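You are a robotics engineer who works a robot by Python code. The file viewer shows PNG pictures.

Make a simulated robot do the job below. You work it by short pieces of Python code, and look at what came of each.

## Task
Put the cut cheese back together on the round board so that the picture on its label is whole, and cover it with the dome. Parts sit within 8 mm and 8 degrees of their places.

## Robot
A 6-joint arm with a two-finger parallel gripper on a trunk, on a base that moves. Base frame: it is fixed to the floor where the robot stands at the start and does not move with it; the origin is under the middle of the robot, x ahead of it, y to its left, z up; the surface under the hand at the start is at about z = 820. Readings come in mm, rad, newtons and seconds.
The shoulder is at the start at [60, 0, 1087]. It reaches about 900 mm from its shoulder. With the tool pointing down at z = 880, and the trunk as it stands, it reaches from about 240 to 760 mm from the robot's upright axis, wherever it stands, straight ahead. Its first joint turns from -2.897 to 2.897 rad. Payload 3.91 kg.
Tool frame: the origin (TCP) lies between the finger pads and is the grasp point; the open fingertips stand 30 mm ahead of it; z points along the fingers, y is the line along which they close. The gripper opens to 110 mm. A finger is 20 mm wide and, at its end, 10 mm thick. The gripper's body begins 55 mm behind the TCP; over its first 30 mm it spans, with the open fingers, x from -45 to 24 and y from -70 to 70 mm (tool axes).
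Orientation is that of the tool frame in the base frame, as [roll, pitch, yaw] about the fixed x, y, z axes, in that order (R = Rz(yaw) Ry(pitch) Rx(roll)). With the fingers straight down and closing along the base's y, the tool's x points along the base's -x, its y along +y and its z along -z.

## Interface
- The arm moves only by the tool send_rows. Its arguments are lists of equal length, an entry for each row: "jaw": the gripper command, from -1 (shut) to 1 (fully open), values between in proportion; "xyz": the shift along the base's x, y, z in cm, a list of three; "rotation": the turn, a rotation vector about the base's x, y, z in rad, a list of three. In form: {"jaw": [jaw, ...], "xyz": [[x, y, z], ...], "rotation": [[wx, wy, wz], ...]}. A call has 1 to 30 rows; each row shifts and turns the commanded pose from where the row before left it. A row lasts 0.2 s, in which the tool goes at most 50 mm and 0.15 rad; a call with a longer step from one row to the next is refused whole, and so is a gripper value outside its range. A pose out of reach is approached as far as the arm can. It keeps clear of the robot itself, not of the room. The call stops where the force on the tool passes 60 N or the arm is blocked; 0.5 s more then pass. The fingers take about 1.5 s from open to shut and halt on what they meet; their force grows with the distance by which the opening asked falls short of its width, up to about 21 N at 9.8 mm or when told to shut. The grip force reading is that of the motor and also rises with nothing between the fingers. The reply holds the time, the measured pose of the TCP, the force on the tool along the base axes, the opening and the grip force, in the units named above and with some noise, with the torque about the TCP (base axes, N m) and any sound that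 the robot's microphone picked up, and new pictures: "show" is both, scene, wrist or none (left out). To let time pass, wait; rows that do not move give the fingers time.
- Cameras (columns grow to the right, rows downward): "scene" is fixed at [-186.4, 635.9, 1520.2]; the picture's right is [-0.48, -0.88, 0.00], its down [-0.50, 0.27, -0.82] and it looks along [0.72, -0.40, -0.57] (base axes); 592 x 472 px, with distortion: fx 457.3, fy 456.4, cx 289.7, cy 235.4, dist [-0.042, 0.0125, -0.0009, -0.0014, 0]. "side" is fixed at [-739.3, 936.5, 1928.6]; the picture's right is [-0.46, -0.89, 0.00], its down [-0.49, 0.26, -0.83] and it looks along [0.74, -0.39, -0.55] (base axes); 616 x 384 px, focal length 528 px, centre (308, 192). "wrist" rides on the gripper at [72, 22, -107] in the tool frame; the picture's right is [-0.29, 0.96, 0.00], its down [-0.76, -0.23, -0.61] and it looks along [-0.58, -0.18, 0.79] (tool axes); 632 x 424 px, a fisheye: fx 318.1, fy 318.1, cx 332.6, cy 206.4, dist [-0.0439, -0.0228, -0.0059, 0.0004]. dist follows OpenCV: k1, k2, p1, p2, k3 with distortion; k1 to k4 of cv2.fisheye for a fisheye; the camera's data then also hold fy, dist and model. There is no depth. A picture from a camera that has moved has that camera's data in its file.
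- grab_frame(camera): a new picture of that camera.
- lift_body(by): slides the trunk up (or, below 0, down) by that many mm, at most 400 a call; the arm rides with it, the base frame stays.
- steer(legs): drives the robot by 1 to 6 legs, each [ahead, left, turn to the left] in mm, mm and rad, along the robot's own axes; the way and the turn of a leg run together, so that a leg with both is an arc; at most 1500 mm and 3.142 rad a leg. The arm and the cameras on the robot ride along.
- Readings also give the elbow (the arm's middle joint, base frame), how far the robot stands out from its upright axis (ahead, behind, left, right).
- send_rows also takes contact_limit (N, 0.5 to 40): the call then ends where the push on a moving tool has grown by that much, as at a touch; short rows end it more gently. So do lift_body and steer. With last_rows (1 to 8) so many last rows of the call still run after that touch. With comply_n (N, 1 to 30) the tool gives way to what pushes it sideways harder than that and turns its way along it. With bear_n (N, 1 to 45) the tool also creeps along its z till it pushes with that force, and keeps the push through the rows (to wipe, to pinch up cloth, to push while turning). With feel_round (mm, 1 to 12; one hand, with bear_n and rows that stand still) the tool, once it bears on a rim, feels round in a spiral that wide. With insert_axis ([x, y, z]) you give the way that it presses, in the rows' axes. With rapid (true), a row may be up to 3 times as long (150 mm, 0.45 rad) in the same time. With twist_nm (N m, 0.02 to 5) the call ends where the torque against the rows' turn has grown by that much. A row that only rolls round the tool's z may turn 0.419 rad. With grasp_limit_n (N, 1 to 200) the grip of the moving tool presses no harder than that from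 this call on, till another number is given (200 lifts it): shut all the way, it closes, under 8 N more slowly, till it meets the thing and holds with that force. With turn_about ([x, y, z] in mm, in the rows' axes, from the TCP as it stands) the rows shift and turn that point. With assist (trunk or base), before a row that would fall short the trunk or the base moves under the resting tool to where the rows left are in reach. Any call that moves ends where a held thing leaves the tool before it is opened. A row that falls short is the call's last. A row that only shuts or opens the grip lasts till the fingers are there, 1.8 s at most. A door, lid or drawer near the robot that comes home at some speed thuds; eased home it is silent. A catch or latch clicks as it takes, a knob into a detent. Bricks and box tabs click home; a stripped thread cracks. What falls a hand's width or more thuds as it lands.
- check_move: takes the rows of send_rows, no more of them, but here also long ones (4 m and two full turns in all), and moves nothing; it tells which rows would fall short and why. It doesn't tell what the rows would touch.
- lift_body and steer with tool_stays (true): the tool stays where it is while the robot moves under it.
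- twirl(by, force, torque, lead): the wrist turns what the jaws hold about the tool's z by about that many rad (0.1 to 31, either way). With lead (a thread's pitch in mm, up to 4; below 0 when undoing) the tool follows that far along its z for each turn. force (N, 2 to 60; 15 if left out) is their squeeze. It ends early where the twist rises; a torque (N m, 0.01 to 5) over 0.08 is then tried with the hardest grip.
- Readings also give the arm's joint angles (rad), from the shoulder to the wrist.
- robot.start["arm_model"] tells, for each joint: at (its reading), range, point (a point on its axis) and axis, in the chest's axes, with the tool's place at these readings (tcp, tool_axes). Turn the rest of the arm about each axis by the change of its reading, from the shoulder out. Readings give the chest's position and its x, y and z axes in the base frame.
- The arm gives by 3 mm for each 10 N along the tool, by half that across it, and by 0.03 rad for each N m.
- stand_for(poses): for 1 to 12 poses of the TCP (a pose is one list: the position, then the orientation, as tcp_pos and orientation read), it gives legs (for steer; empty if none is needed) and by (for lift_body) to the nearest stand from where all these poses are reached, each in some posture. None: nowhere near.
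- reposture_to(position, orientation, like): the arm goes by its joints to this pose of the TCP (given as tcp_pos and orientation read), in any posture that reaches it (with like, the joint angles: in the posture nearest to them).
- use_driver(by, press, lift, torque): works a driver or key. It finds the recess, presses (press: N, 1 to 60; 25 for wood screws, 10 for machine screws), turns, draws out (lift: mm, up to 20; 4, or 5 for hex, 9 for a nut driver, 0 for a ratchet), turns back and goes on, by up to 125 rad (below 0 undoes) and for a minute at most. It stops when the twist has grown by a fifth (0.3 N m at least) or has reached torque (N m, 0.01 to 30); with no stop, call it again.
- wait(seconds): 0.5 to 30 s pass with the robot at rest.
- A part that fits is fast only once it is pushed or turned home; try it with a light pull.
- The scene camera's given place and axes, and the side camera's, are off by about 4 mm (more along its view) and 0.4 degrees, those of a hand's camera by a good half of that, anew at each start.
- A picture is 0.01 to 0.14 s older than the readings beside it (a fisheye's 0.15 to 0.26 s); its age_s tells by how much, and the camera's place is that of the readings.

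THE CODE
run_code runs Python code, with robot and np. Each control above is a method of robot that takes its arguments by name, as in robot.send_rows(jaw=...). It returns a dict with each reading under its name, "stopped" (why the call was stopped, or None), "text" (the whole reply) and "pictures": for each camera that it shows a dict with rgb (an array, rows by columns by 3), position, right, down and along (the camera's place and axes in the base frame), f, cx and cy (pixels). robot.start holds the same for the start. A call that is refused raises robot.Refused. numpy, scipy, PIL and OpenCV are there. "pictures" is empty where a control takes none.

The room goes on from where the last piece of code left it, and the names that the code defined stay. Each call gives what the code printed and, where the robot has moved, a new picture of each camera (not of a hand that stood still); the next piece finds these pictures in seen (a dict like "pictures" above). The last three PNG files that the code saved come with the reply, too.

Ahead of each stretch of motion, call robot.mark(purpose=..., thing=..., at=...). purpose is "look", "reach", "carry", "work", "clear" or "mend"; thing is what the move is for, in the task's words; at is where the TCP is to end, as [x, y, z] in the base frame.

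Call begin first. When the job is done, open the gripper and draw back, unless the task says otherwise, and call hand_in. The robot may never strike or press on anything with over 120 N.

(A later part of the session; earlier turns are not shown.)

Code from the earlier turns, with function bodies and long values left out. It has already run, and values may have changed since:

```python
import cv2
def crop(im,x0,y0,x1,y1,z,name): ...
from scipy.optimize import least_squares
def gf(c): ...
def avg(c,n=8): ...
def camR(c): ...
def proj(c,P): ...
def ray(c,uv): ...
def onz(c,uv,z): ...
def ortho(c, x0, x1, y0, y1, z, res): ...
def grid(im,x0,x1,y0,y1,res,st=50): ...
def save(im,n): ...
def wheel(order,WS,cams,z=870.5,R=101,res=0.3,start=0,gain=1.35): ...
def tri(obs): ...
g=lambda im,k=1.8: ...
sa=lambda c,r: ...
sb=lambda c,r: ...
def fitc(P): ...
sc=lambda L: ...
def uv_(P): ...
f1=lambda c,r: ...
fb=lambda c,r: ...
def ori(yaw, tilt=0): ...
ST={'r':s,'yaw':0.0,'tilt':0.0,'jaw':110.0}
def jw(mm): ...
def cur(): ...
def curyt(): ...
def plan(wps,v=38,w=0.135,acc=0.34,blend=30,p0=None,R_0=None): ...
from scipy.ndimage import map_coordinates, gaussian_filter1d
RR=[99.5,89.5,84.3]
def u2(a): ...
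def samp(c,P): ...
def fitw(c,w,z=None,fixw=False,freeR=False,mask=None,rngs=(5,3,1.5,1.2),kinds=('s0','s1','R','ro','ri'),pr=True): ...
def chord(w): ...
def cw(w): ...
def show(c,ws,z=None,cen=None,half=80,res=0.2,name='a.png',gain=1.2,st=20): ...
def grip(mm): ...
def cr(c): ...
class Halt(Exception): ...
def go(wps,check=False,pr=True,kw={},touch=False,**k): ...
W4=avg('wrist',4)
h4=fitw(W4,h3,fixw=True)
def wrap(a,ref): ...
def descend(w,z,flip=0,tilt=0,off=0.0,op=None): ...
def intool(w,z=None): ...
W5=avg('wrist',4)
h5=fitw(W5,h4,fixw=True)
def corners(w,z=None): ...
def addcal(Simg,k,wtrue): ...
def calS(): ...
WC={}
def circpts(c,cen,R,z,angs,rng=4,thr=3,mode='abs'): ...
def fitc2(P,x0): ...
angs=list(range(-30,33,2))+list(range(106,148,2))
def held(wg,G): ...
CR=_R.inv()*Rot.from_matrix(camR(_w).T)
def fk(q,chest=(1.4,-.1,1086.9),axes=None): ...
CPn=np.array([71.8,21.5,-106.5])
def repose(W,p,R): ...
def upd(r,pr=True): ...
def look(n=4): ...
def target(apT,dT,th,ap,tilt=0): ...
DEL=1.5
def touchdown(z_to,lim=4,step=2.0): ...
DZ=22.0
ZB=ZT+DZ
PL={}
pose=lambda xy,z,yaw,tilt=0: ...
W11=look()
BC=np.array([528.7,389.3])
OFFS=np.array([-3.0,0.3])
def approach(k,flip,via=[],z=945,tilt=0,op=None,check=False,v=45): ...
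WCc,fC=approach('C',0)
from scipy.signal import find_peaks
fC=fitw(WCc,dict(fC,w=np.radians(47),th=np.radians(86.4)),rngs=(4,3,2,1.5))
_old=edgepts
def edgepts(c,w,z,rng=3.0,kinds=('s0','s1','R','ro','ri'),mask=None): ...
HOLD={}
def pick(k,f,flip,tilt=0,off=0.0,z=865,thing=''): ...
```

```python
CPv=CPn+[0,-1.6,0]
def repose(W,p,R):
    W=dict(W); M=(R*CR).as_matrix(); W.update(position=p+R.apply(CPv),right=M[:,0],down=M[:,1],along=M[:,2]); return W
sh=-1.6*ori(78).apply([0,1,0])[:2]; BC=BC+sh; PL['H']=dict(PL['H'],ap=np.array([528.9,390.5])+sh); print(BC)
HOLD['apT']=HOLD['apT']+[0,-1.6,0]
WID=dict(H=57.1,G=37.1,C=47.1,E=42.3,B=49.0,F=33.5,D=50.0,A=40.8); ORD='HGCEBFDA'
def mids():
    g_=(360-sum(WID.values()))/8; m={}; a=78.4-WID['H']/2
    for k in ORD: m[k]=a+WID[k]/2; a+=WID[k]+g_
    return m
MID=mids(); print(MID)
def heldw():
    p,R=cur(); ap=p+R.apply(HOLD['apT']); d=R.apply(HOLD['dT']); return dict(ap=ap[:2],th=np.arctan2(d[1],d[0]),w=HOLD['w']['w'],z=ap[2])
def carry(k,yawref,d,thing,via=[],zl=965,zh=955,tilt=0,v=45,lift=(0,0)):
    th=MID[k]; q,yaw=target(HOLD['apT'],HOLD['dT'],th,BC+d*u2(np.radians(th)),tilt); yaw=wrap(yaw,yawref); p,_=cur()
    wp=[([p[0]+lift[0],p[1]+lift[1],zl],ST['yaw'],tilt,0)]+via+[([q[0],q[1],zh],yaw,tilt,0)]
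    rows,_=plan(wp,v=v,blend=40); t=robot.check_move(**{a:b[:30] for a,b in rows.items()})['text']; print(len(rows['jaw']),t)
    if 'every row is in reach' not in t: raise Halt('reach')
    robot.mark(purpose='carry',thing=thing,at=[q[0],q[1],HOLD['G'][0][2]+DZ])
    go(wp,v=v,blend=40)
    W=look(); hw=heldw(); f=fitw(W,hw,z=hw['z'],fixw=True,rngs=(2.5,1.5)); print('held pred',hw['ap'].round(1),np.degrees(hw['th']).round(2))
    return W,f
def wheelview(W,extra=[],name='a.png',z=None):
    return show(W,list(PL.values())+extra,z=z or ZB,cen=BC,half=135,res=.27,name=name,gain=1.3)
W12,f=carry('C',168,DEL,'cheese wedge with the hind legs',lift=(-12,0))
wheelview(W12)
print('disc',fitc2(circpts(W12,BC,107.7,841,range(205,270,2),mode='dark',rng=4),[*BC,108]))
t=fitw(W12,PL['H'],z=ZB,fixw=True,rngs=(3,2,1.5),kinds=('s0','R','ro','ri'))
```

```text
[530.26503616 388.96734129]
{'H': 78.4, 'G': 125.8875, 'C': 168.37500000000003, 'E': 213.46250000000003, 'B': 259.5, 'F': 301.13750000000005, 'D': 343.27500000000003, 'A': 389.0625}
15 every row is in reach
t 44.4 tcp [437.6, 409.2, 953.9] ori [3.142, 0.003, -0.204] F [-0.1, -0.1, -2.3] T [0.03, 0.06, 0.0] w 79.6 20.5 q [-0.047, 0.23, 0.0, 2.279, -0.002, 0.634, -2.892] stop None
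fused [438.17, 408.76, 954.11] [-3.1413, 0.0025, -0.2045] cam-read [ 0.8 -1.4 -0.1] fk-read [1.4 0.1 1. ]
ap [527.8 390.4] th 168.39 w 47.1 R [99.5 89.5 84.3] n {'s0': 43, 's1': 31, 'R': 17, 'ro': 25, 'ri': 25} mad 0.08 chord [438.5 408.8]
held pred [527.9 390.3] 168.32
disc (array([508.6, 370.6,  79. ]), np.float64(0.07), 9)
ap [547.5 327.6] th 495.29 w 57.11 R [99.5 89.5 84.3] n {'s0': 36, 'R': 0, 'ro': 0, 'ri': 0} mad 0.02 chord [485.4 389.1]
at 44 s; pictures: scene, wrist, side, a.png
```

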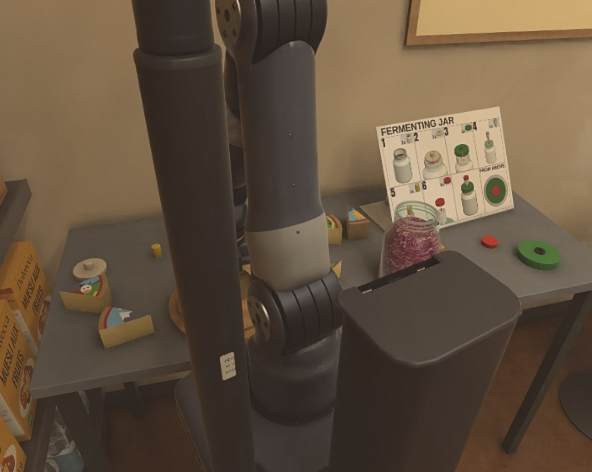

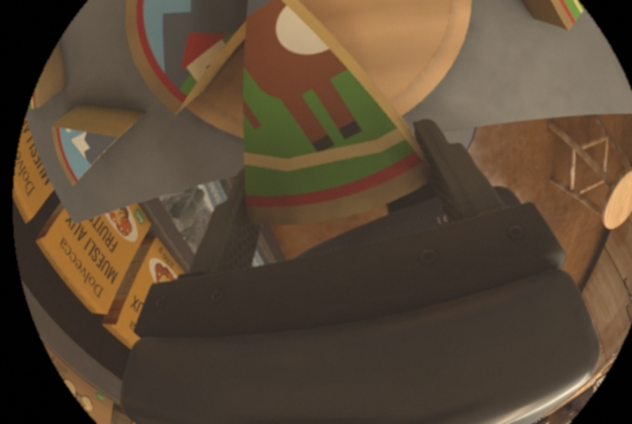

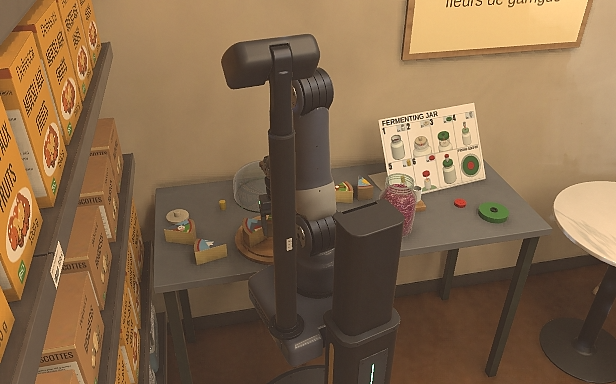

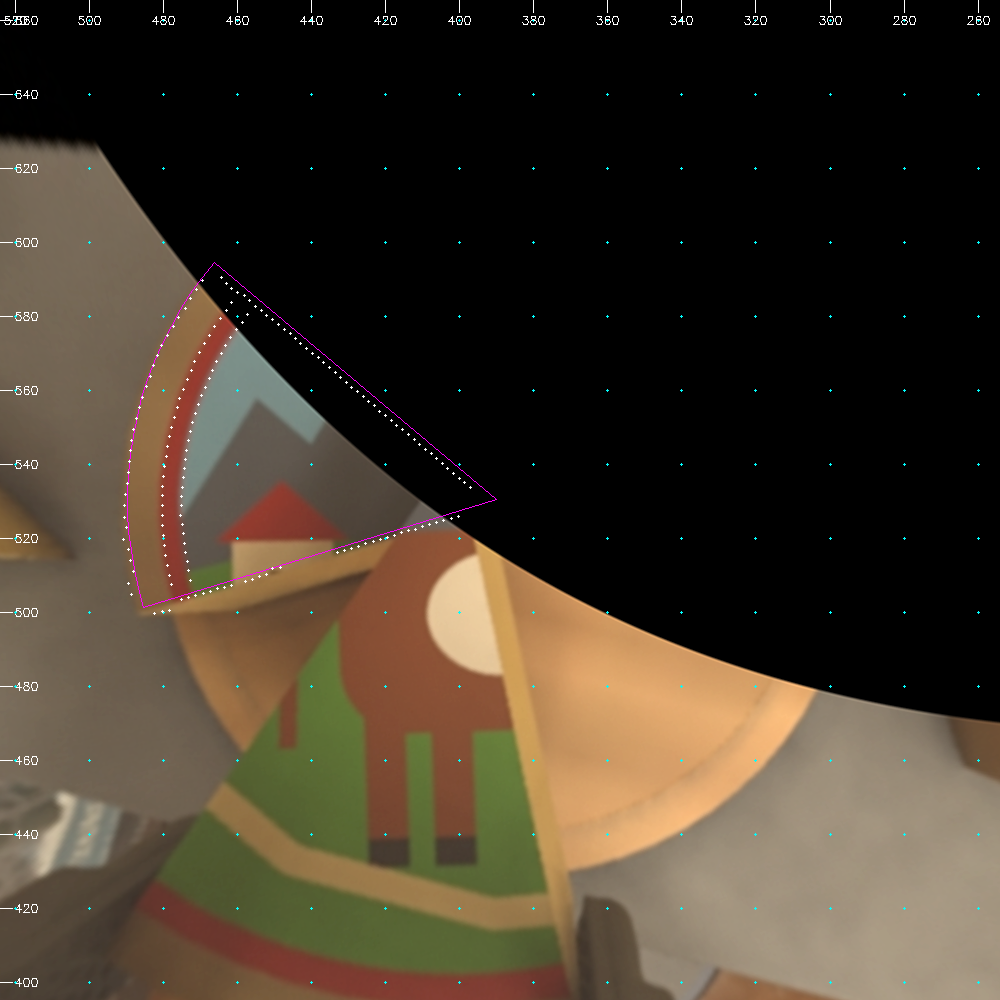

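```python
t=fitw(W12,PL['H'],z=ZB,fixw=True,rngs=(3,2,1.5),kinds=('s1','R','ro','ri'))
def fitcR(P,x0,R):
    r=least_squares(lambda p:np.hypot(P[:,0]-p[0],P[:,1]-p[1])-R,x0,loss='cauchy',f_scale=.4); return r.x.round(1),np.median(abs(r.fun)).round(2),len(P)
P=circpts(W12,BC,128,832,list(range(200,245,2))+list(range(112,128,2)),rng=4,thr=8); print('rim W12',fitcR(P,BC,128.2),fitc2(P,[*BC,128]))
P=circpts(W11,BC,128,832,angs,rng=4,thr=8); print('rim W11 (old mount)',fitc2(P,[*BC,128]))
BC=np.array([529.5,389.2]); PL['H']['ap']=np.array([529.7,390.4]); PL['H'].pop('E',None)
def setdown(k,d,tilt=0,dz=4.5):
    th=MID[k]; q,yaw=target(HOLD['apT'],HOLD['dT'],th,BC+d*u2(np.radians(th)),tilt); z=HOLD['G'][0][2]+DZ
    go([([q[0],q[1],z+dz],yaw,tilt,0)],v=25)
    r=touchdown(z-8,lim=3.5)
    if not r['stopped']: raise Halt('no touch')
    W=look(); hw=heldw(); print('set at',(hw['ap']-BC).round(1),np.degrees(hw['th']).round(2),'want',round(th,2),'z top',hw['z'].round(1))
    return W,hw
def letgo(k,thing,zup=965,tilt=0,extra=12,out=0):
    p,_=cur(); hw=heldw(); o=out*u2(hw['th'])
    robot.mark(purpose='clear',thing=thing,at=[p[0]+o[0],p[1]+o[1],zup])
    op=min(110,HOLD['gw']+extra); grip(op)
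    go([([p[0]+o[0],p[1]+o[1],zup],ST['yaw'],tilt,op)],v=28)
    W=look(); PL[k]=fitw(W,hw,z=ZB,fixw=True,rngs=(3,2,1.5)); print('offset',(PL[k]['ap']-BC).round(1)); wheelview(W); return W
W13,hw=setdown('C',DEL)
W14=letgo('C','cheese wedge with the hind legs')
```

```text
ap [528.3 391.4] th 78.16 w 57.11 R [99.5 89.5 84.3] n {'s1': 9, 'R': 29, 'ro': 28, 'ri': 27} mad 0.09 chord [546.2 476.9]
rim W12 (array([529.9, 390.8]), np.float64(0.09), 28) (array([529.1, 390.9, 127.7]), np.float64(0.05), 28)
rim W11 (old mount) (array([529.2, 388.8, 127.9]), np.float64(0.05), 53)
t 45.8 tcp [441.0, 407.1, 889.5] ori [3.14, -0.003, -0.206] F [-0.9, -0.3, -1.8] T [0.03, 0.06, -0.1] w 79.6 21.3 q [-0.04, 0.489, 0.0, 2.311, -0.007, 0.337, -2.892] stop None
t 47.2 tcp [440.6, 408.5, 886.2] ori [3.14, -0.003, -0.204] F [-0.5, -0.6, -2.6] T [0.0, 0.05, -0.01] w 79.6 20.8 q [-0.044, 0.508, 0.0, 2.313, -0.007, 0.318, -2.889] stop stopped in row 4: the force on the tool changed by as much as was asked; the commanded pose now lies on the row's line, as far along as the tool got
fused [440.61, 407.95, 886.62] [3.1405, -0.0037, -0.2046] cam-read [ 0.3 -1.6  1. ] fk-read [-0.5 -0.1  0.4]
set at [0.8 0.3] 168.31 want 168.38 z top 893.4
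t 47.7 tcp [440.5, 408.0, 885.9] ori [3.14, -0.003, -0.204] F [-0.2, -0.2, 0.6] T [0.04, -0.02, 0.01] w 91.4 0.1 q [-0.044, 0.51, 0.0, 2.313, -0.009, 0.318, -2.89] stop None
t 49.2 tcp [440.3, 405.9, 964.4] ori [3.14, -0.005, -0.204] F [-1.6, -0.5, 0.2] T [-0.02, 0.01, -0.02] w 91.4 0.0 q [-0.038, 0.19, 0.0, 2.269, -0.003, 0.677, -2.899] stop None
fused [439.97, 406.18, 964.98] [3.1395, -0.004, -0.2053] cam-read [-0.8  0.   0.7] fk-read [-0.3  1.2  1.6]
ap [530.6 391.3] th 164.88 w 47.1 R [99.5 89.5 84.3] n {'s0': 34, 's1': 1, 'R': 13, 'ro': 3, 'ri': 0} mad 0.09 chord [442.6 415.1]
offset [1.1 2.1]
at 49 s; pictures: scene, wrist, side, a.png
```

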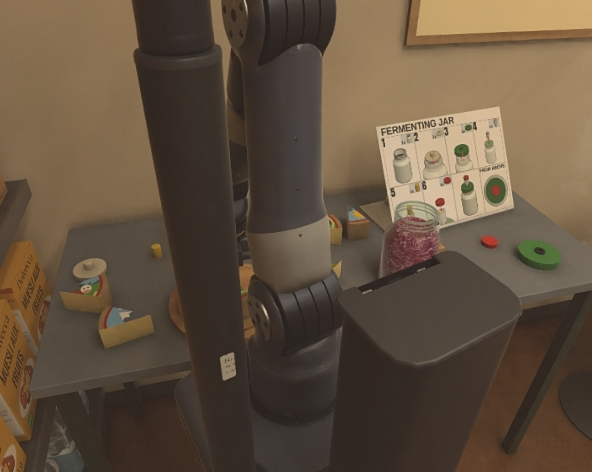

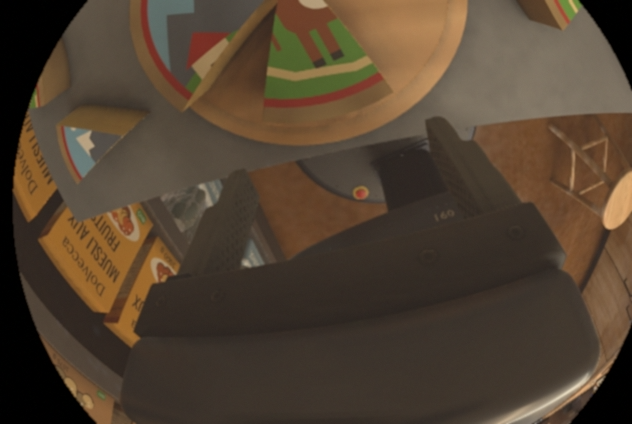

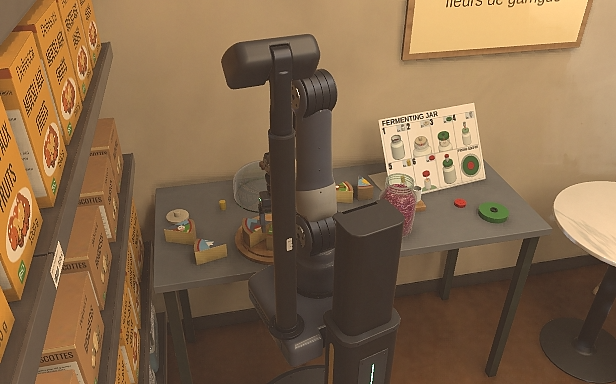

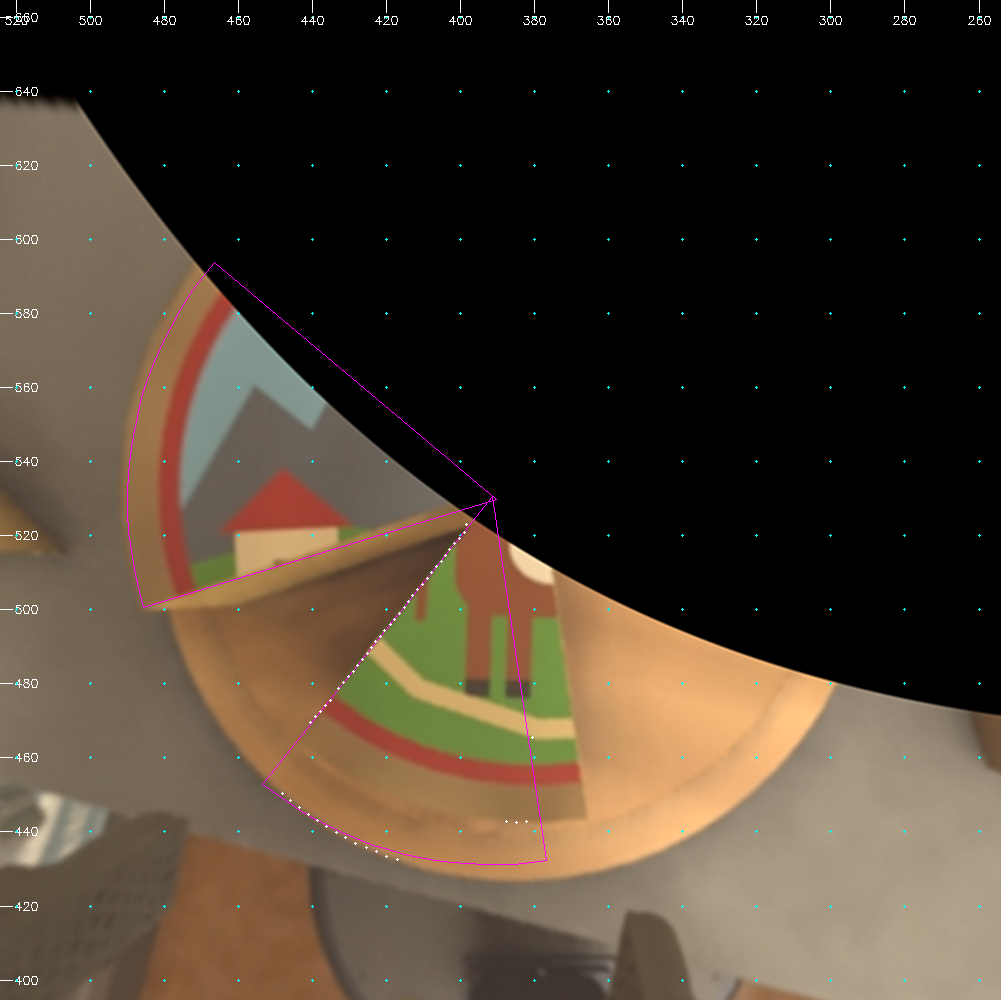

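```python
f=fitw(W13,hw,z=hw['z'],fixw=True,rngs=(3,2,1.5)); print('pred',hw['ap'])
t=fitw(W13,PL['H'],z=ZB,fixw=True,rngs=(3,2,1.5),kinds=('s1','R','ro','ri'))
wheelview(W13,[f],name='a.png')
PL['C']=fitw(W14,dict(ap=np.array([539.5,392.5]),th=np.radians(171.7),w=hw['w']),z=ZB,fixw=True,rngs=(3,2,1.5),kinds=('s0','s1','ro','ri'))
t=fitw(W14,PL['H'],z=ZB,fixw=True,rngs=(3,2,1.5),kinds=('s1','R','ro','ri'))
P=circpts(W14,BC,128,832,list(range(115,245,2)),rng=4,thr=8); print('rim W14',fitcR(P,BC,128.0),fitc2(P,[*BC,128]))
wheelview(W14,[t],name='b.png')
save(np.hstack([W13['rgb'],W14['rgb']]),'c.png')
```

```text
ap [530. 395.] th 172.95 w 47.1 R [99.5 89.5 84.3] n {'s0': 38, 's1': 0, 'R': 19, 'ro': 4, 'ri': 12} mad 0.1 chord [439.5 406.2]
pred [530.26113072 389.53528462]
ap [532.3 390.9] th 80.45 w 57.11 R [99.5 89.5 84.3] n {'s1': 14, 'R': 26, 'ro': 28, 'ri': 29} mad 0.1 chord [546.8 477.1]
ap [542.7 381.5] th 165.31 w 47.11 R [99.5 89.5 84.3] n {'s0': 34, 's1': 31, 'ro': 25, 'ri': 25} mad 0.32 chord [454.5 404.6]
ap [532.6 391.8] th 80.57 w 57.11 R [99.5 89.5 84.3] n {'s1': 23, 'R': 30, 'ro': 29, 'ri': 29} mad 0.15 chord [547. 478.]
rim W14 (array([527.8, 389.4]), np.float64(0.25), 64) (array([529.8, 389.3, 129.7]), np.float64(0.07), 64)
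at 49 s; pictures: a.png, b.png, c.png
```

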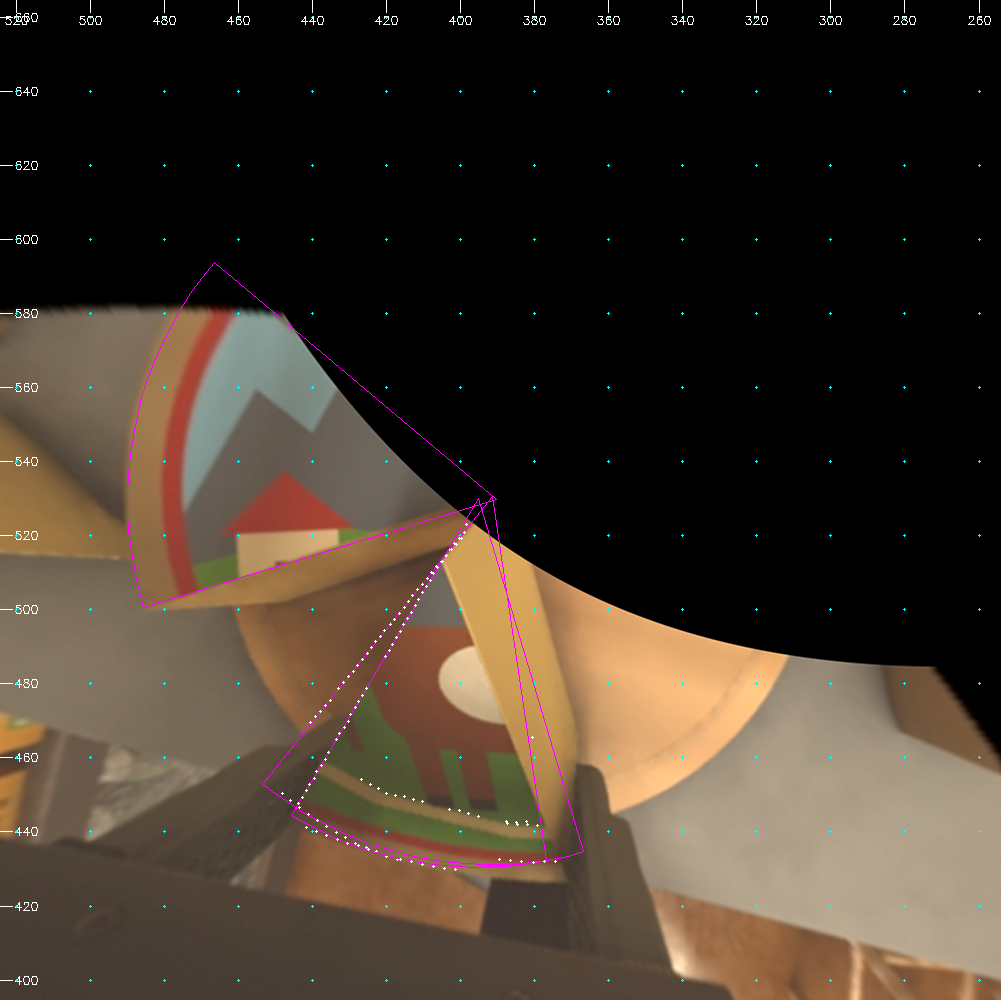

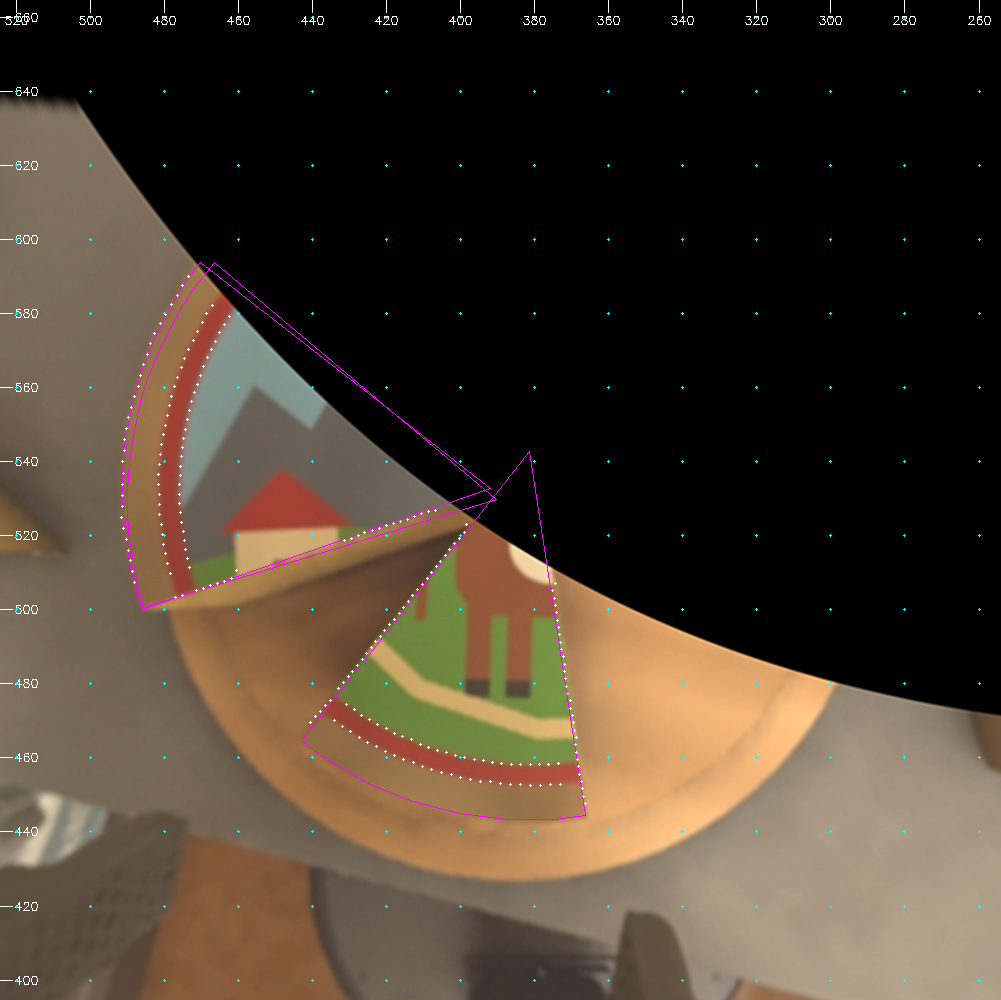

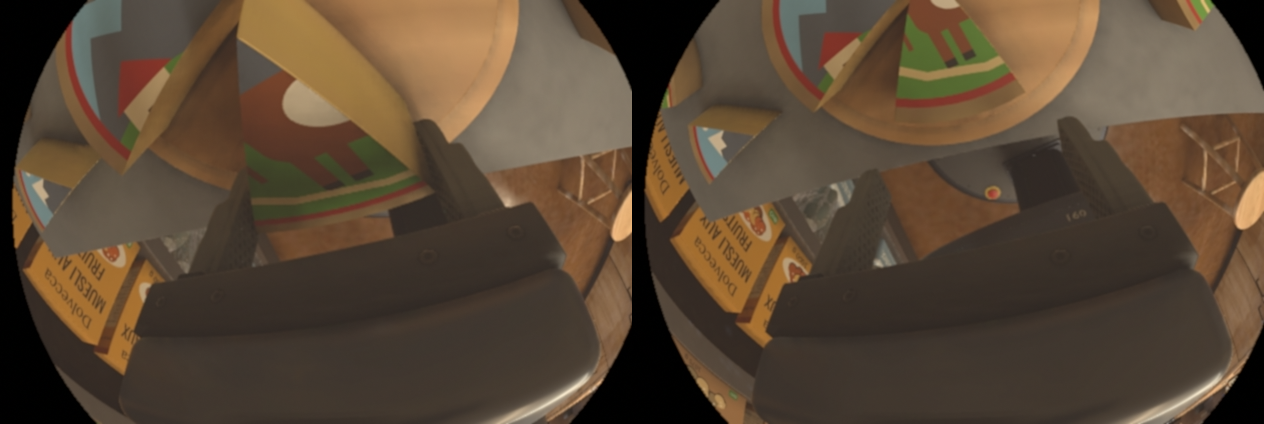

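```python
for z in (890,893,896,899):
    print(z,end=' '); t=fitw(W14,PL['C'],z=z,fixw=False,rngs=(3,2,1.5),kinds=('s0','s1','ro','ri'))
    print('   H',end=' '); t=fitw(W14,dict(PL['H'],th=np.radians(80)),z=z,fixw=True,rngs=(3,2,1.5),kinds=('s1','R','ro','ri'))
save(cv2.resize(np.clip(W14['rgb'][0:170,110:490]*1.4,0,255).astype(np.uint8),None,fx=4,fy=4,interpolation=cv2.INTER_CUBIC),'a.png')
print(ST['raw']['text'])
```

```text
890 ap [541.7 381.6] th 164.85 w 49.01 R [99.5 89.5 84.3] n {'s0': 36, 's1': 32, 'ro': 26, 'ri': 26} mad 0.2 chord [454.3 405.3]
   H ap [533.  393.6] th 80.91 w 57.11 R [99.5 89.5 84.3] n {'s1': 23, 'R': 30, 'ro': 30, 'ri': 29} mad 0.2 chord [546.8 479.9]
893 ap [542.5 381.1] th 164.85 w 48.01 R [99.5 89.5 84.3] n {'s0': 34, 's1': 31, 'ro': 25, 'ri': 25} mad 0.1 chord [454.8 404.8]
   H ap [523.8 398.8] th -459.27 w 57.11 R [99.5 89.5 84.3] n {'s1': 0, 'R': 5, 'ro': 0, 'ri': 0} mad 0.04 chord [509.7 312.6]
896 ap [543.3 380.4] th 164.82 w 47.02 R [99.5 89.5 84.3] n {'s0': 34, 's1': 31, 'ro': 25, 'ri': 25} mad 0.09 chord [455.2 404.3]
   H ap [532.3 389.8] th 80.23 w 57.11 R [99.5 89.5 84.3] n {'s1': 22, 'R': 30, 'ro': 29, 'ri': 28} mad 0.1 chord [547.1 475.9]
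899 ap [544.  379.8] th 164.74 w 46.05 R [99.5 89.5 84.3] n {'s0': 33, 's1': 30, 'ro': 24, 'ri': 24} mad 0.1 chord [455.7 403.9]
   H Traceback (most recent call last):
  File "code34", line 4, in <module>
    print('   H',end=' '); t=fitw(W14,dict(PL['H'],th=np.radians(80)),z=z,fixw=True,rngs=(3,2,1.5),kinds=('s1','R','ro','ri'))
                             ~~~~^^^^^^^^^^^^^^^^^^^^^^^^^^^^^^^^^^^^^^^^^^^^^^^^^^^^^^^^^^^^^^^^^^^^^^^^^^^^^^^^^^^^^^^^^^^^^
  File "code11", line 46, in fitw
    f=least_squares(res,np.r_[w['ap'],w['th'],w['w'],RR],loss='cauchy',f_scale=.4)
  File "code11", line 42, in res
    d=P-x[:2]; r=np.hypot(*d.T); o=np.zeros(len(P))
      ~^~~~~~
ValueError: operands could not be broadcast together with shapes (0,) (2,)
at 49 s; pictures: none, as the robot has not moved
```

```python
def descend(w,z,flip=0,tilt=0,off=0.0,op=None):
    c=chord(w)+off*u2(w['th']); yaw=wrap(np.degrees(w['th'])+180*flip,ST['yaw']); op=op or ST['jaw']
    p,_=cur(); zt=w['z']
    c=c+(ori(yaw,tilt).apply([0,0,1])[:2]*-1)*0
    if p[2]>zt+30+14:
        return go([([c[0],c[1],zt+30+8],yaw,tilt,op),([c[0],c[1],z],yaw,tilt,op)],v=20,blend=5,kw=dict(contact_limit=8))
    return go([([c[0],c[1],z],yaw,tilt,op)],v=20,kw=dict(contact_limit=8))
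ZB=893.8; DZ=22.7
fC2=fitw(W14,PL['C'],z=896,fixw=True,rngs=(3,2,1.5),kinds=('s0','s1','ro','ri')); fC2['z']=ZB
PL['H']=dict(PL['H'],ap=np.array([532.3,389.8]),th=np.radians(80.2))
robot.mark(purpose='mend',thing='cheese wedge with the hind legs',at=[*chord(fC2),887])
descend(fC2,887,op=97)
W15=look(); f1=fitw(W15,fC2,z=ZB,fixw=False,rngs=(4,3,2,1.5),kinds=('s0','s1','ro','ri')); intool(f1); wheelview(W15,[f1])
```

```text
ap [543.3 380.4] th 164.8 w 47.1 R [99.5 89.5 84.3] n {'s0': 34, 's1': 31, 'ro': 25, 'ri': 25} mad 0.09 chord [455.2 404.3]
t 52.8 tcp [454.8, 407.3, 888.8] ori [-3.141, 0.0, -0.261] F [0.6, -0.8, -1.1] T [0.02, 0.04, 0.01] w 96.2 0.0 q [-0.035, 0.513, 0.0, 2.269, 0.003, 0.358, -2.852] stop None
fused [454.51, 407.21, 888.55] [-3.1402, -0.0, -0.2619] cam-read [-0.6 -0.4 -1. ] fk-read [-0.5  0.1  0.3]
ap [544.9 379.4] th 164.69 w 44.68 R [99.5 89.5 84.3] n {'s0': 41, 's1': 28, 'ro': 23, 'ri': 23} mad 0.11 chord [456.1 403.7]
in tool: apex [94.5  3.5 -5.3] chord [ 2.4  3.  -5.3] dir [-1.    -0.005  0.   ]
at 53 s; pictures: scene, wrist, side, a.png
```

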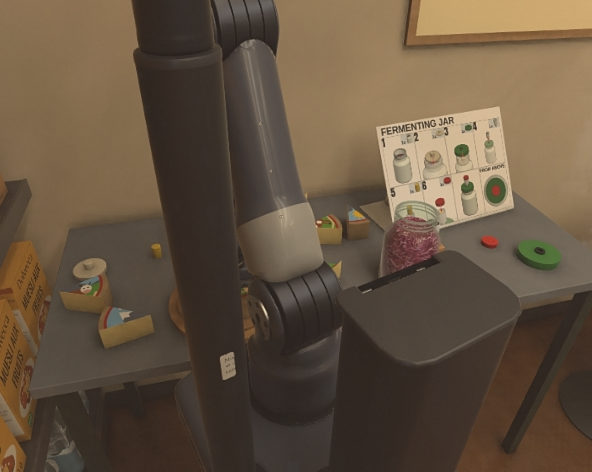

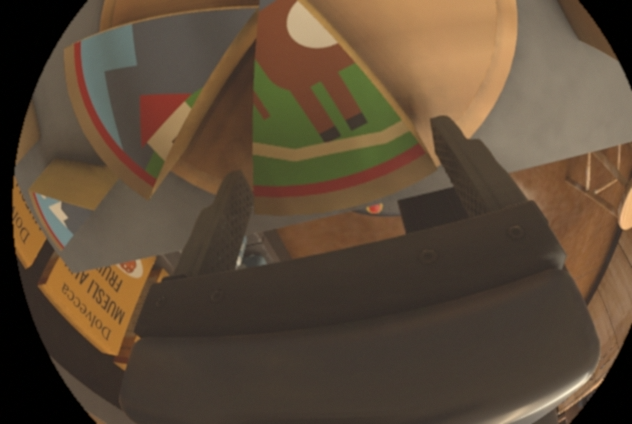

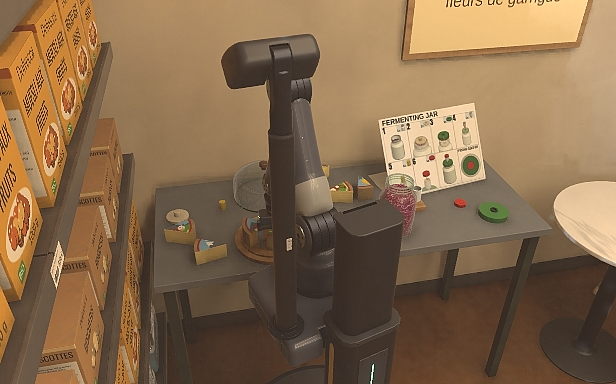

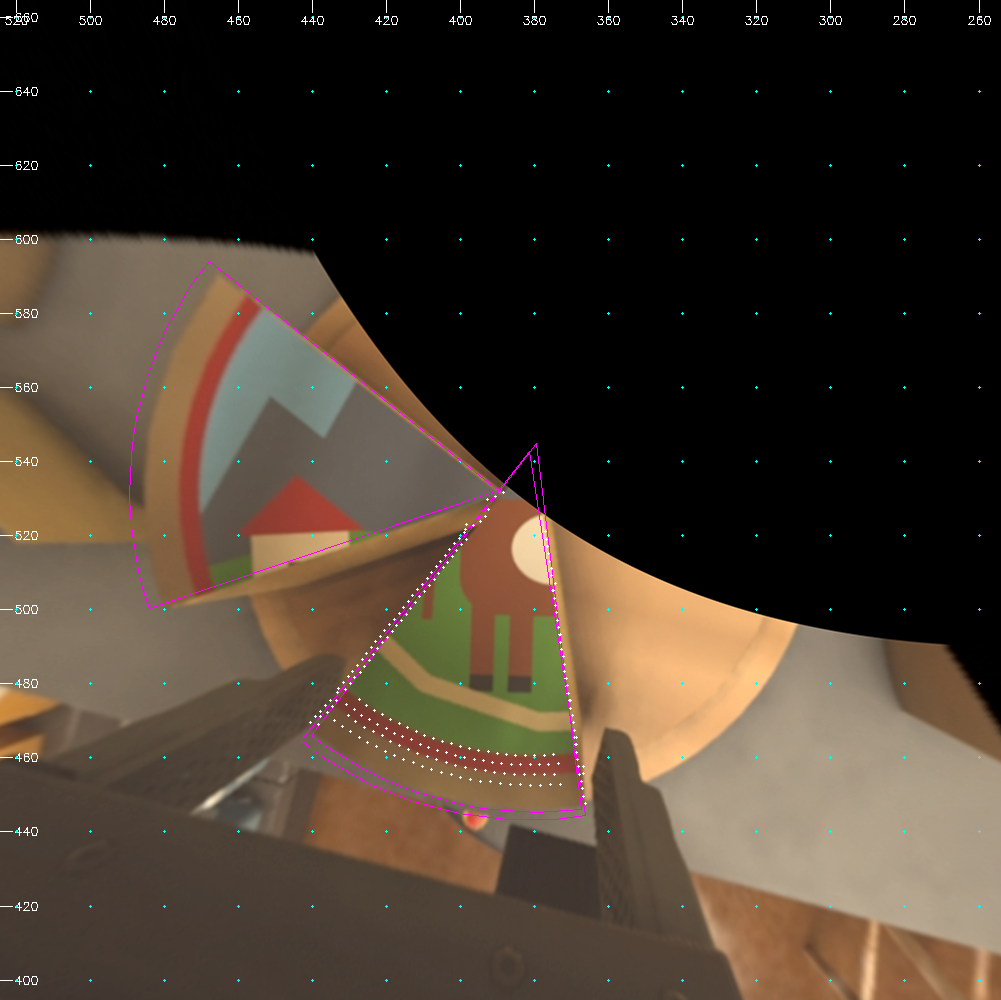

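```python
def bestz(W,w,kinds=('s0','s1','ro','ri')):
    o=[]
    for z in (w['z']-3,w['z']+3):
        t=fitw(W,w,z=z,rngs=(4,3,2,1.5),kinds=kinds,pr=False); o.append(t['w'])
    return w['z']-3+6*(w['w']-o[0])/(o[1]-o[0])
print('W15',bestz(W15,fC2),W15['age_s'])
for i in range(3):
    c=gf('wrist'); print(c['position'],c['age_s'],bestz(c,fC2))
print('seen',seen['wrist']['position'],seen['wrist']['age_s'],bestz(seen['wrist'],fC2))
W16=look(); print(bestz(W16,fC2))
save(np.hstack([W15['rgb'],W16['rgb']]),'a.png')
```

```text
W15 889.8015639866826 0.193
[517.9 367.3 994.3] 0.193 889.123337999774
[517.9 367.3 994.3] 0.193 889.1344071338972
[517.9 367.3 994.3] 0.193 889.1292005123743
seen [517.9 367.3 994.3] 0.193 889.1067147825361
fused [454.51, 407.21, 888.55] [-3.1402, -0.0, -0.2619] cam-read [-0.6 -0.4 -1. ] fk-read [-0.5  0.1  0.3]
889.8731676281291
at 53 s; pictures: a.png
```

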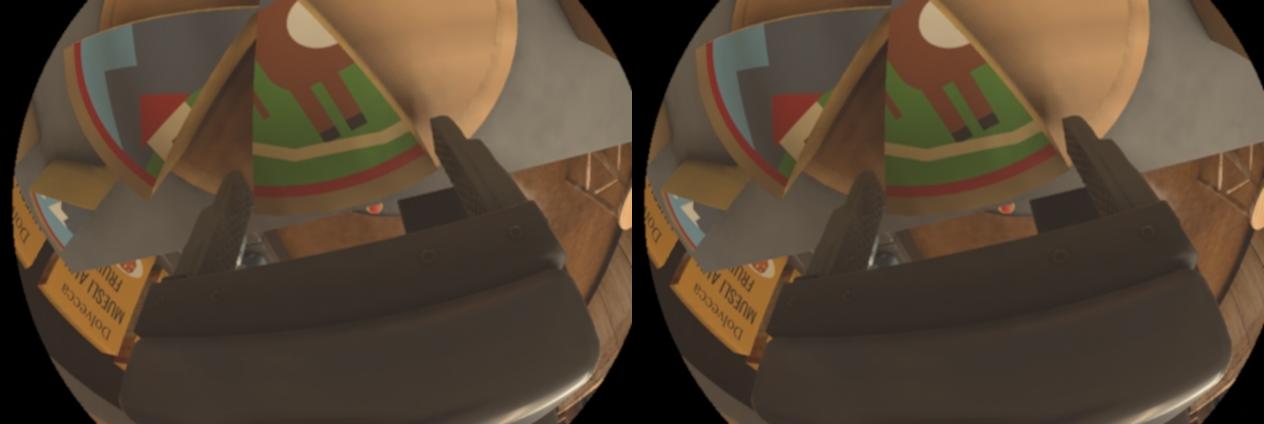

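```python
grip(0)
W17=look(); zb=bestz(W17,dict(fC2,z=892)); print('best z',zb)
f2=fitw(W17,fC2,z=zb,fixw=True,rngs=(4,3,2,1.5),kinds=('s0','s1','ro','ri')); apT,dT=intool(f2)
t=fitw(W17,PL['H'],z=zb,fixw=True,rngs=(4,3,2,1.5))
wheelview(W17,[f2,t],z=zb)
```

```text
t 53.9 tcp [455.8, 406.7, 888.2] ori [3.14, 0.0, -0.261] F [-0.4, -1.2, -0.5] T [-0.03, 0.01, -0.05] w 79.4 20.8 q [-0.033, 0.515, 0.0, 2.269, 0.002, 0.358, -2.854] stop None
fused [454.95, 406.39, 888.4] [3.141, 0.0008, -0.2609] cam-read [-1.3 -1.   0.2] fk-read [-1.9  0.2  0.6]
best z 892.470446512356
ap [543.9 381.1] th 163.98 w 47.1 R [99.5 89.5 84.3] n {'s0': 42, 's1': 33, 'ro': 25, 'ri': 25} mad 0.08 chord [456.2 406.2]
in tool: apex [92.5  1.5 -4.1] chord [ 1.3 -0.2 -4.1] dir [-1.    -0.019  0.001]
ap [533.  390.8] th 80.7 w 57.11 R [99.5 89.5 84.3] n {'s0': 23, 's1': 17, 'R': 25, 'ro': 30, 'ri': 30} mad 0.1 chord [547.1 477. ]
at 54 s; pictures: scene, wrist, side, a.png
```

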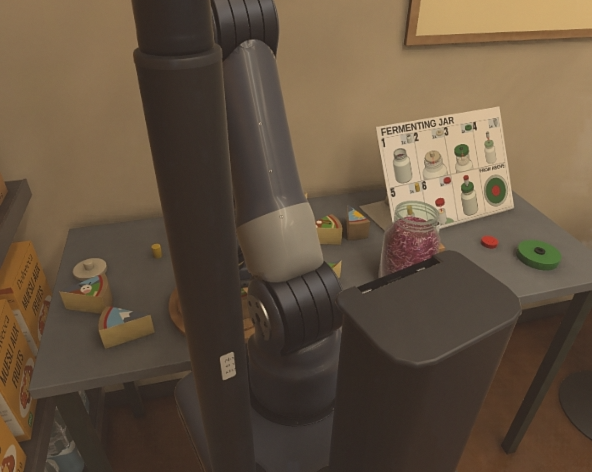

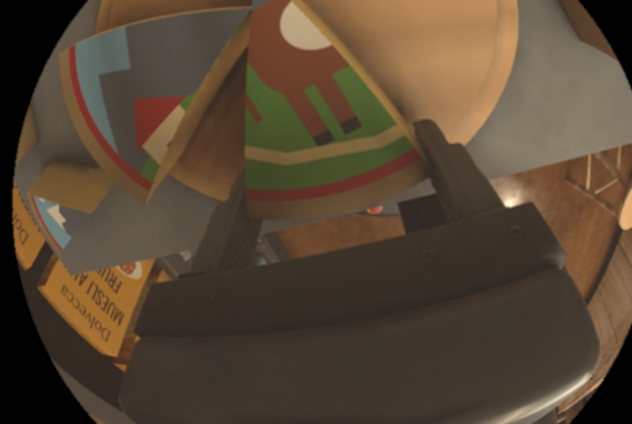

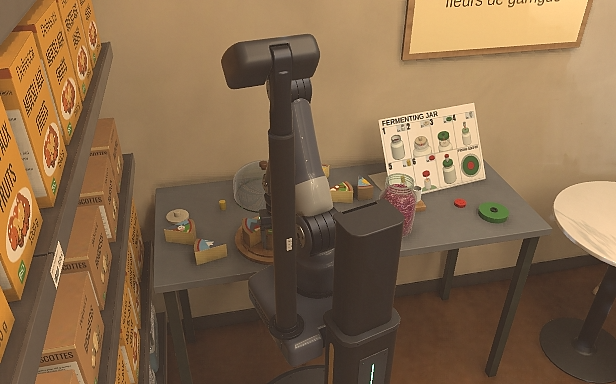

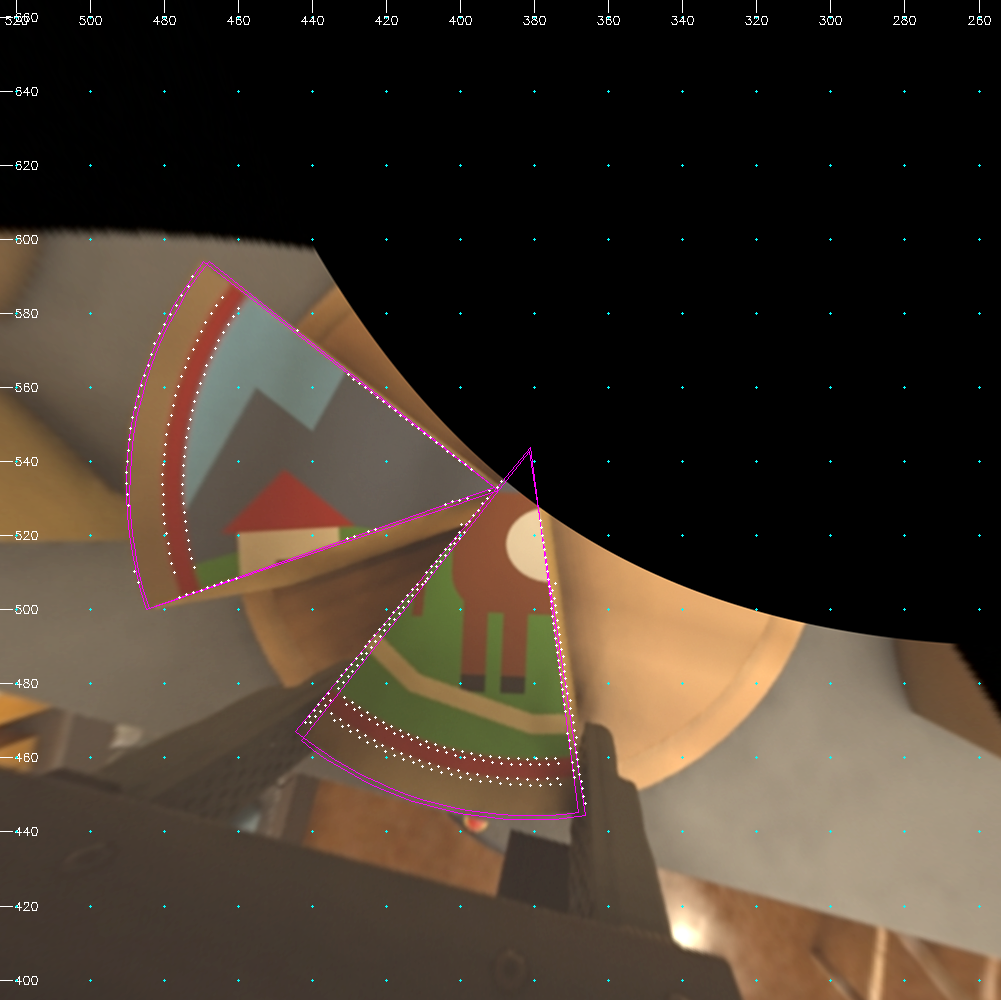

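```python
ZB=892.8; DZ=22.2
def go(wps,check=False,pr=True,kw={},touch=False,still=1,**k):
    rows,K=plan(wps,**k)
    for i in range(still):
        rows['jaw'].append(rows['jaw'][-1]); rows['xyz'].append([0,0,0]); rows['rotation'].append([0,0,0])
    n=len(rows['jaw'])
    if check:
        t=robot.check_move(**{a:b[:30] for a,b in rows.items()})['text']; print(n,'rows',t)
        if 'every row is in reach' not in t: raise Halt('reach')
        return
    for i in range(0,n,30):
        r=robot.send_rows(**{a:b[i:i+30] for a,b in rows.items()},**kw)
        if r['stopped']: break
    ST['yaw'],ST['tilt'],ST['jaw']=K[3],K[4],K[5]
    upd(r,pr)
    known=('time_s','tcp_pos','orientation','contact_force','ft_torque','grip_width','gripper_force','joint angles','elbow','joints allow','trunk travel','robot x','stands out','chest ','stops so far')
    ex=[l for l in r['text'].split('\n') if not l.startswith(known)]
    if ex: print('>>',ex)
    if r['stopped'] and not touch: raise Halt(r['stopped'])
    return r
BOARD=BC.copy(); BC=np.array([530.8,389.2]); HM=79.5
def mids():
    g_=(360-sum(WID.values()))/8; m={}; a=HM-WID['H']/2
    for k in ORD: m[k]=a+WID[k]/2; a+=WID[k]+g_
    return m
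MID=mids(); PL['H']=dict(t,z=ZB); PL['H'].pop('E'); PL.pop('C')
HOLD.update(k='C',w=f2,G=cur(),apT=apT,dT=dT,W=W17,gw=ST['r']['grip_width'])
th=MID['C']; q,yaw=target(apT,dT,th,BC+DEL*u2(np.radians(th))); z0=cur()[0][2]; print(q,yaw,th)
robot.mark(purpose='mend',thing='cheese wedge with the hind legs',at=[q[0],q[1],z0])
p,_=cur()
go([([p[0]-2,p[1],z0+3],ST['yaw'],0,0),([q[0],q[1],z0+3],yaw,0,0)],v=8,w=0.06,blend=2,still=0)
r=touchdown(z0-8,lim=3.5,step=1.5)
def checkheld(tol=1.5):
    W=look(); hw=heldw()
    f=fitw(W,hw,z=hw['z'],fixw=False,rngs=(2.5,1.5),kinds=('s0','s1','ro','ri'))
    ok=len(f['E'])>60 and np.linalg.norm(f['ap']-hw['ap'])<tol+1 and abs(f['w']-hw['w'])<.02
    print('held at',(hw['ap']-BC).round(1),np.degrees(hw['th']).round(2),'level' if ok else 'MOVED IN GRIP')
    return W,hw,ok
W18,hw,ok=checkheld(); wheelview(W18,[hw])
```

```text
[438.36737181 406.16607661] 170.54609660494845 169.47500000000002
t 55.2 tcp [438.4, 406.2, 890.7] ori [-3.14, 0.0, -0.167] F [-1.3, 0.1, -2.0] T [-0.02, 0.03, 0.01] w 79.4 20.4 q [-0.035, 0.489, 0.0, 2.318, 0.009, 0.335, -2.95] stop None
t 56.4 tcp [438.3, 407.8, 888.5] ori [3.141, 0.001, -0.167] F [-1.9, 0.2, 1.2] T [-0.06, -0.01, 0.02] w 79.4 20.6 q [-0.037, 0.497, 0.0, 2.316, 0.003, 0.328, -2.943] stop stopped in row 4: the force on the tool changed by as much as was asked; the commanded pose now lies on the row's line, as far along as the tool got
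fused [438.53, 407.08, 888.51] [-3.1409, 0.0012, -0.1683] cam-read [ 0.5 -1.9 -0.3] fk-read [ 0.2 -0.5  0.4]
ap [529.4 390.1] th 169.32 w 47.15 R [99.5 89.5 84.3] n {'s0': 43, 's1': 33, 'ro': 25, 'ri': 25} mad 0.09 chord [439.8 407. ]
held at [-1.4  0.9] 169.29 level
at 56 s; pictures: scene, wrist, side, a.png
```

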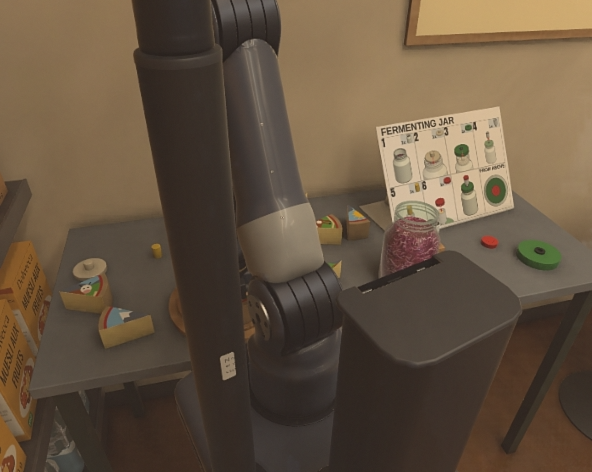

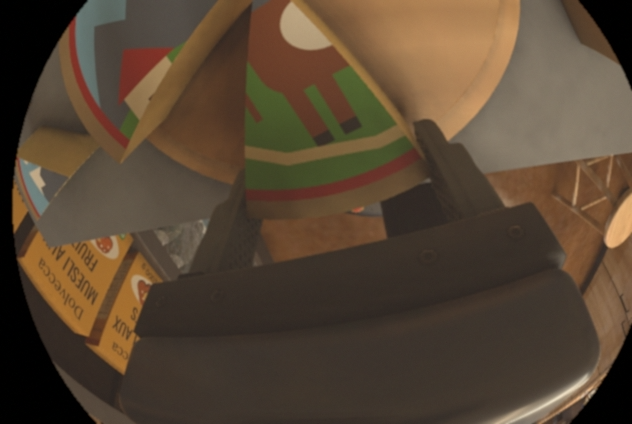

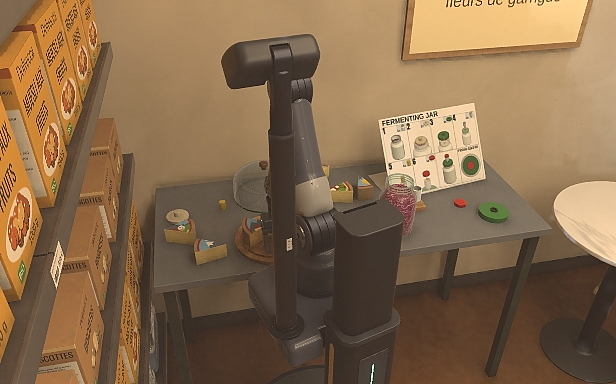

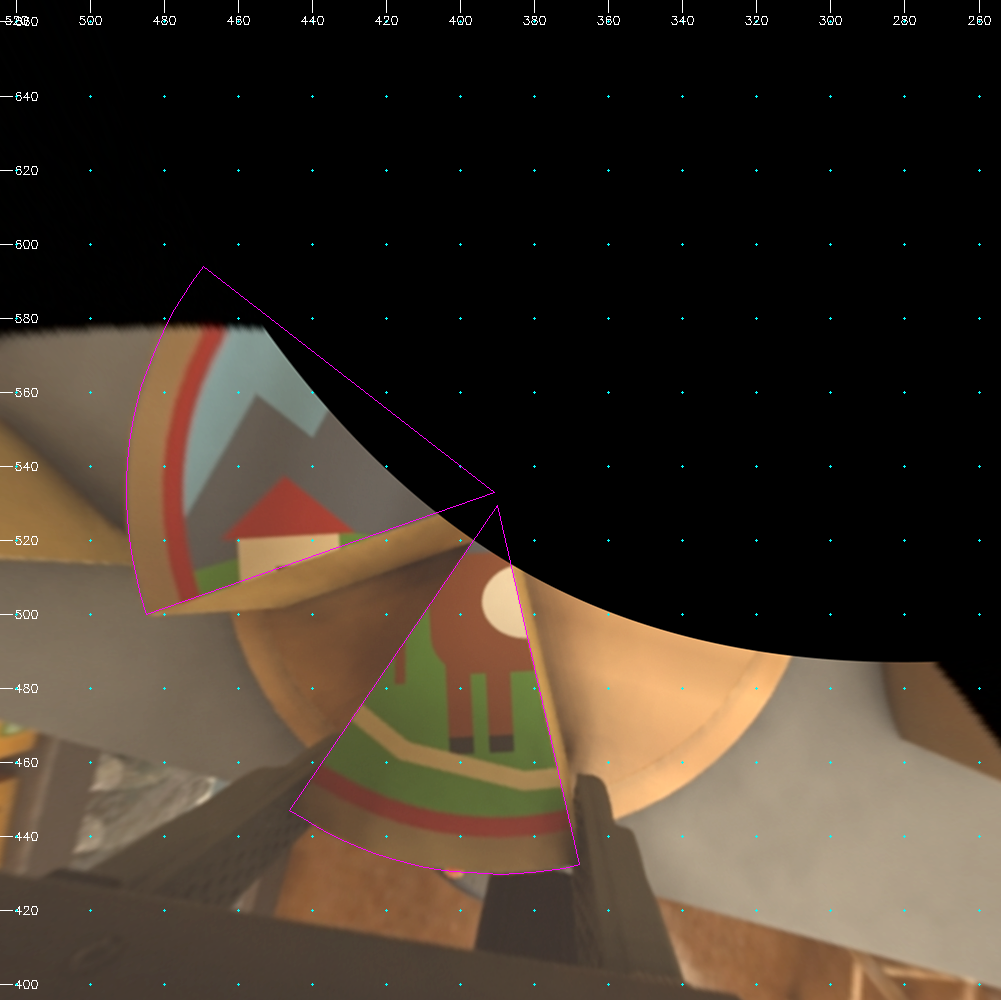

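```python
PL['C']=dict(hw,z=ZB)
def release(thing,extra=12):
    p,_=cur(); robot.mark(purpose='clear',thing=thing,at=[p[0],p[1],945])
    grip(min(110,HOLD['gw']+extra))
def approach(k,flip,thing,via=[],z=945,tilt=0,op=None,v=45,yawref=None,blend=35,back=0):
    w=WC[k]; c=chord(w)+OFFS-back*u2(w['th']); yaw=wrap(np.degrees(w['th'])+180*flip,ST['yaw'] if yawref is None else yawref); op=op or min(110,cw(w)+18)
    wp=via+[([c[0],c[1],z],yaw,tilt,op)]
    go(wp,check=True,v=v,blend=blend)
    robot.mark(purpose='reach',thing=thing,at=[c[0],c[1],865])
    go(wp,v=v,blend=blend)
    W=look(); show(W,[dict(w,ap=w['ap']+OFFS)],half=100)
    f=fitw(W,dict(w,ap=w['ap']+OFFS),fixw=True,rngs=(7,5,3),pr=False); f=fitw(W,f,rngs=(3,2,1.5)); show(W,[f],half=100); intool(f); print('chord width',cw(f))
    return W,f
OFFS=np.array([-1.0,0.0])
release('cheese wedge with the hind legs')
p,_=cur()
WG,fG=approach('G',0,'cheese wedge with the door',via=[([p[0],p[1],955],ST['yaw'],0,ST['jaw'])],blend=25)
```

```text
t 57.0 tcp [438.7, 408.3, 888.2] ori [3.141, 0.001, -0.167] F [0.1, 0.4, -0.3] T [0.03, -0.01, 0.01] w 91.0 0.1 q [-0.04, 0.499, 0.0, 2.314, 0.002, 0.328, -2.939] stop None
14 rows every row is in reach
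t 60.4 tcp [472.0, 213.6, 944.4] ori [-3.137, 0.005, -1.441] F [-0.3, 0.0, -0.1] T [0.05, -0.02, 0.01] w 81.2 0.0 q [0.621, 0.445, 0.0, 2.012, 0.01, 0.682, -2.334] stop None
fused [471.58, 213.36, 944.01] [-3.136, 0.0051, -1.4406] cam-read [-0.8 -0.6 -1.3] fk-read [-0.7 -0.3  0.2]
ap [482.5 122.6] th 97.23 w 36.94 R [99.5 89.5 84.3] n {'s0': 43, 's1': 33, 'R': 19, 'ro': 19, 'ri': 19} mad 0.09 chord [470.7 216.2]
in tool: apex [91.8  1.3 72.7] chord [-2.6  0.9 73.2] dir [-1.    -0.004  0.005]
chord width 63.05143177407299
at 60 s; pictures: scene, wrist, side, a.png
```

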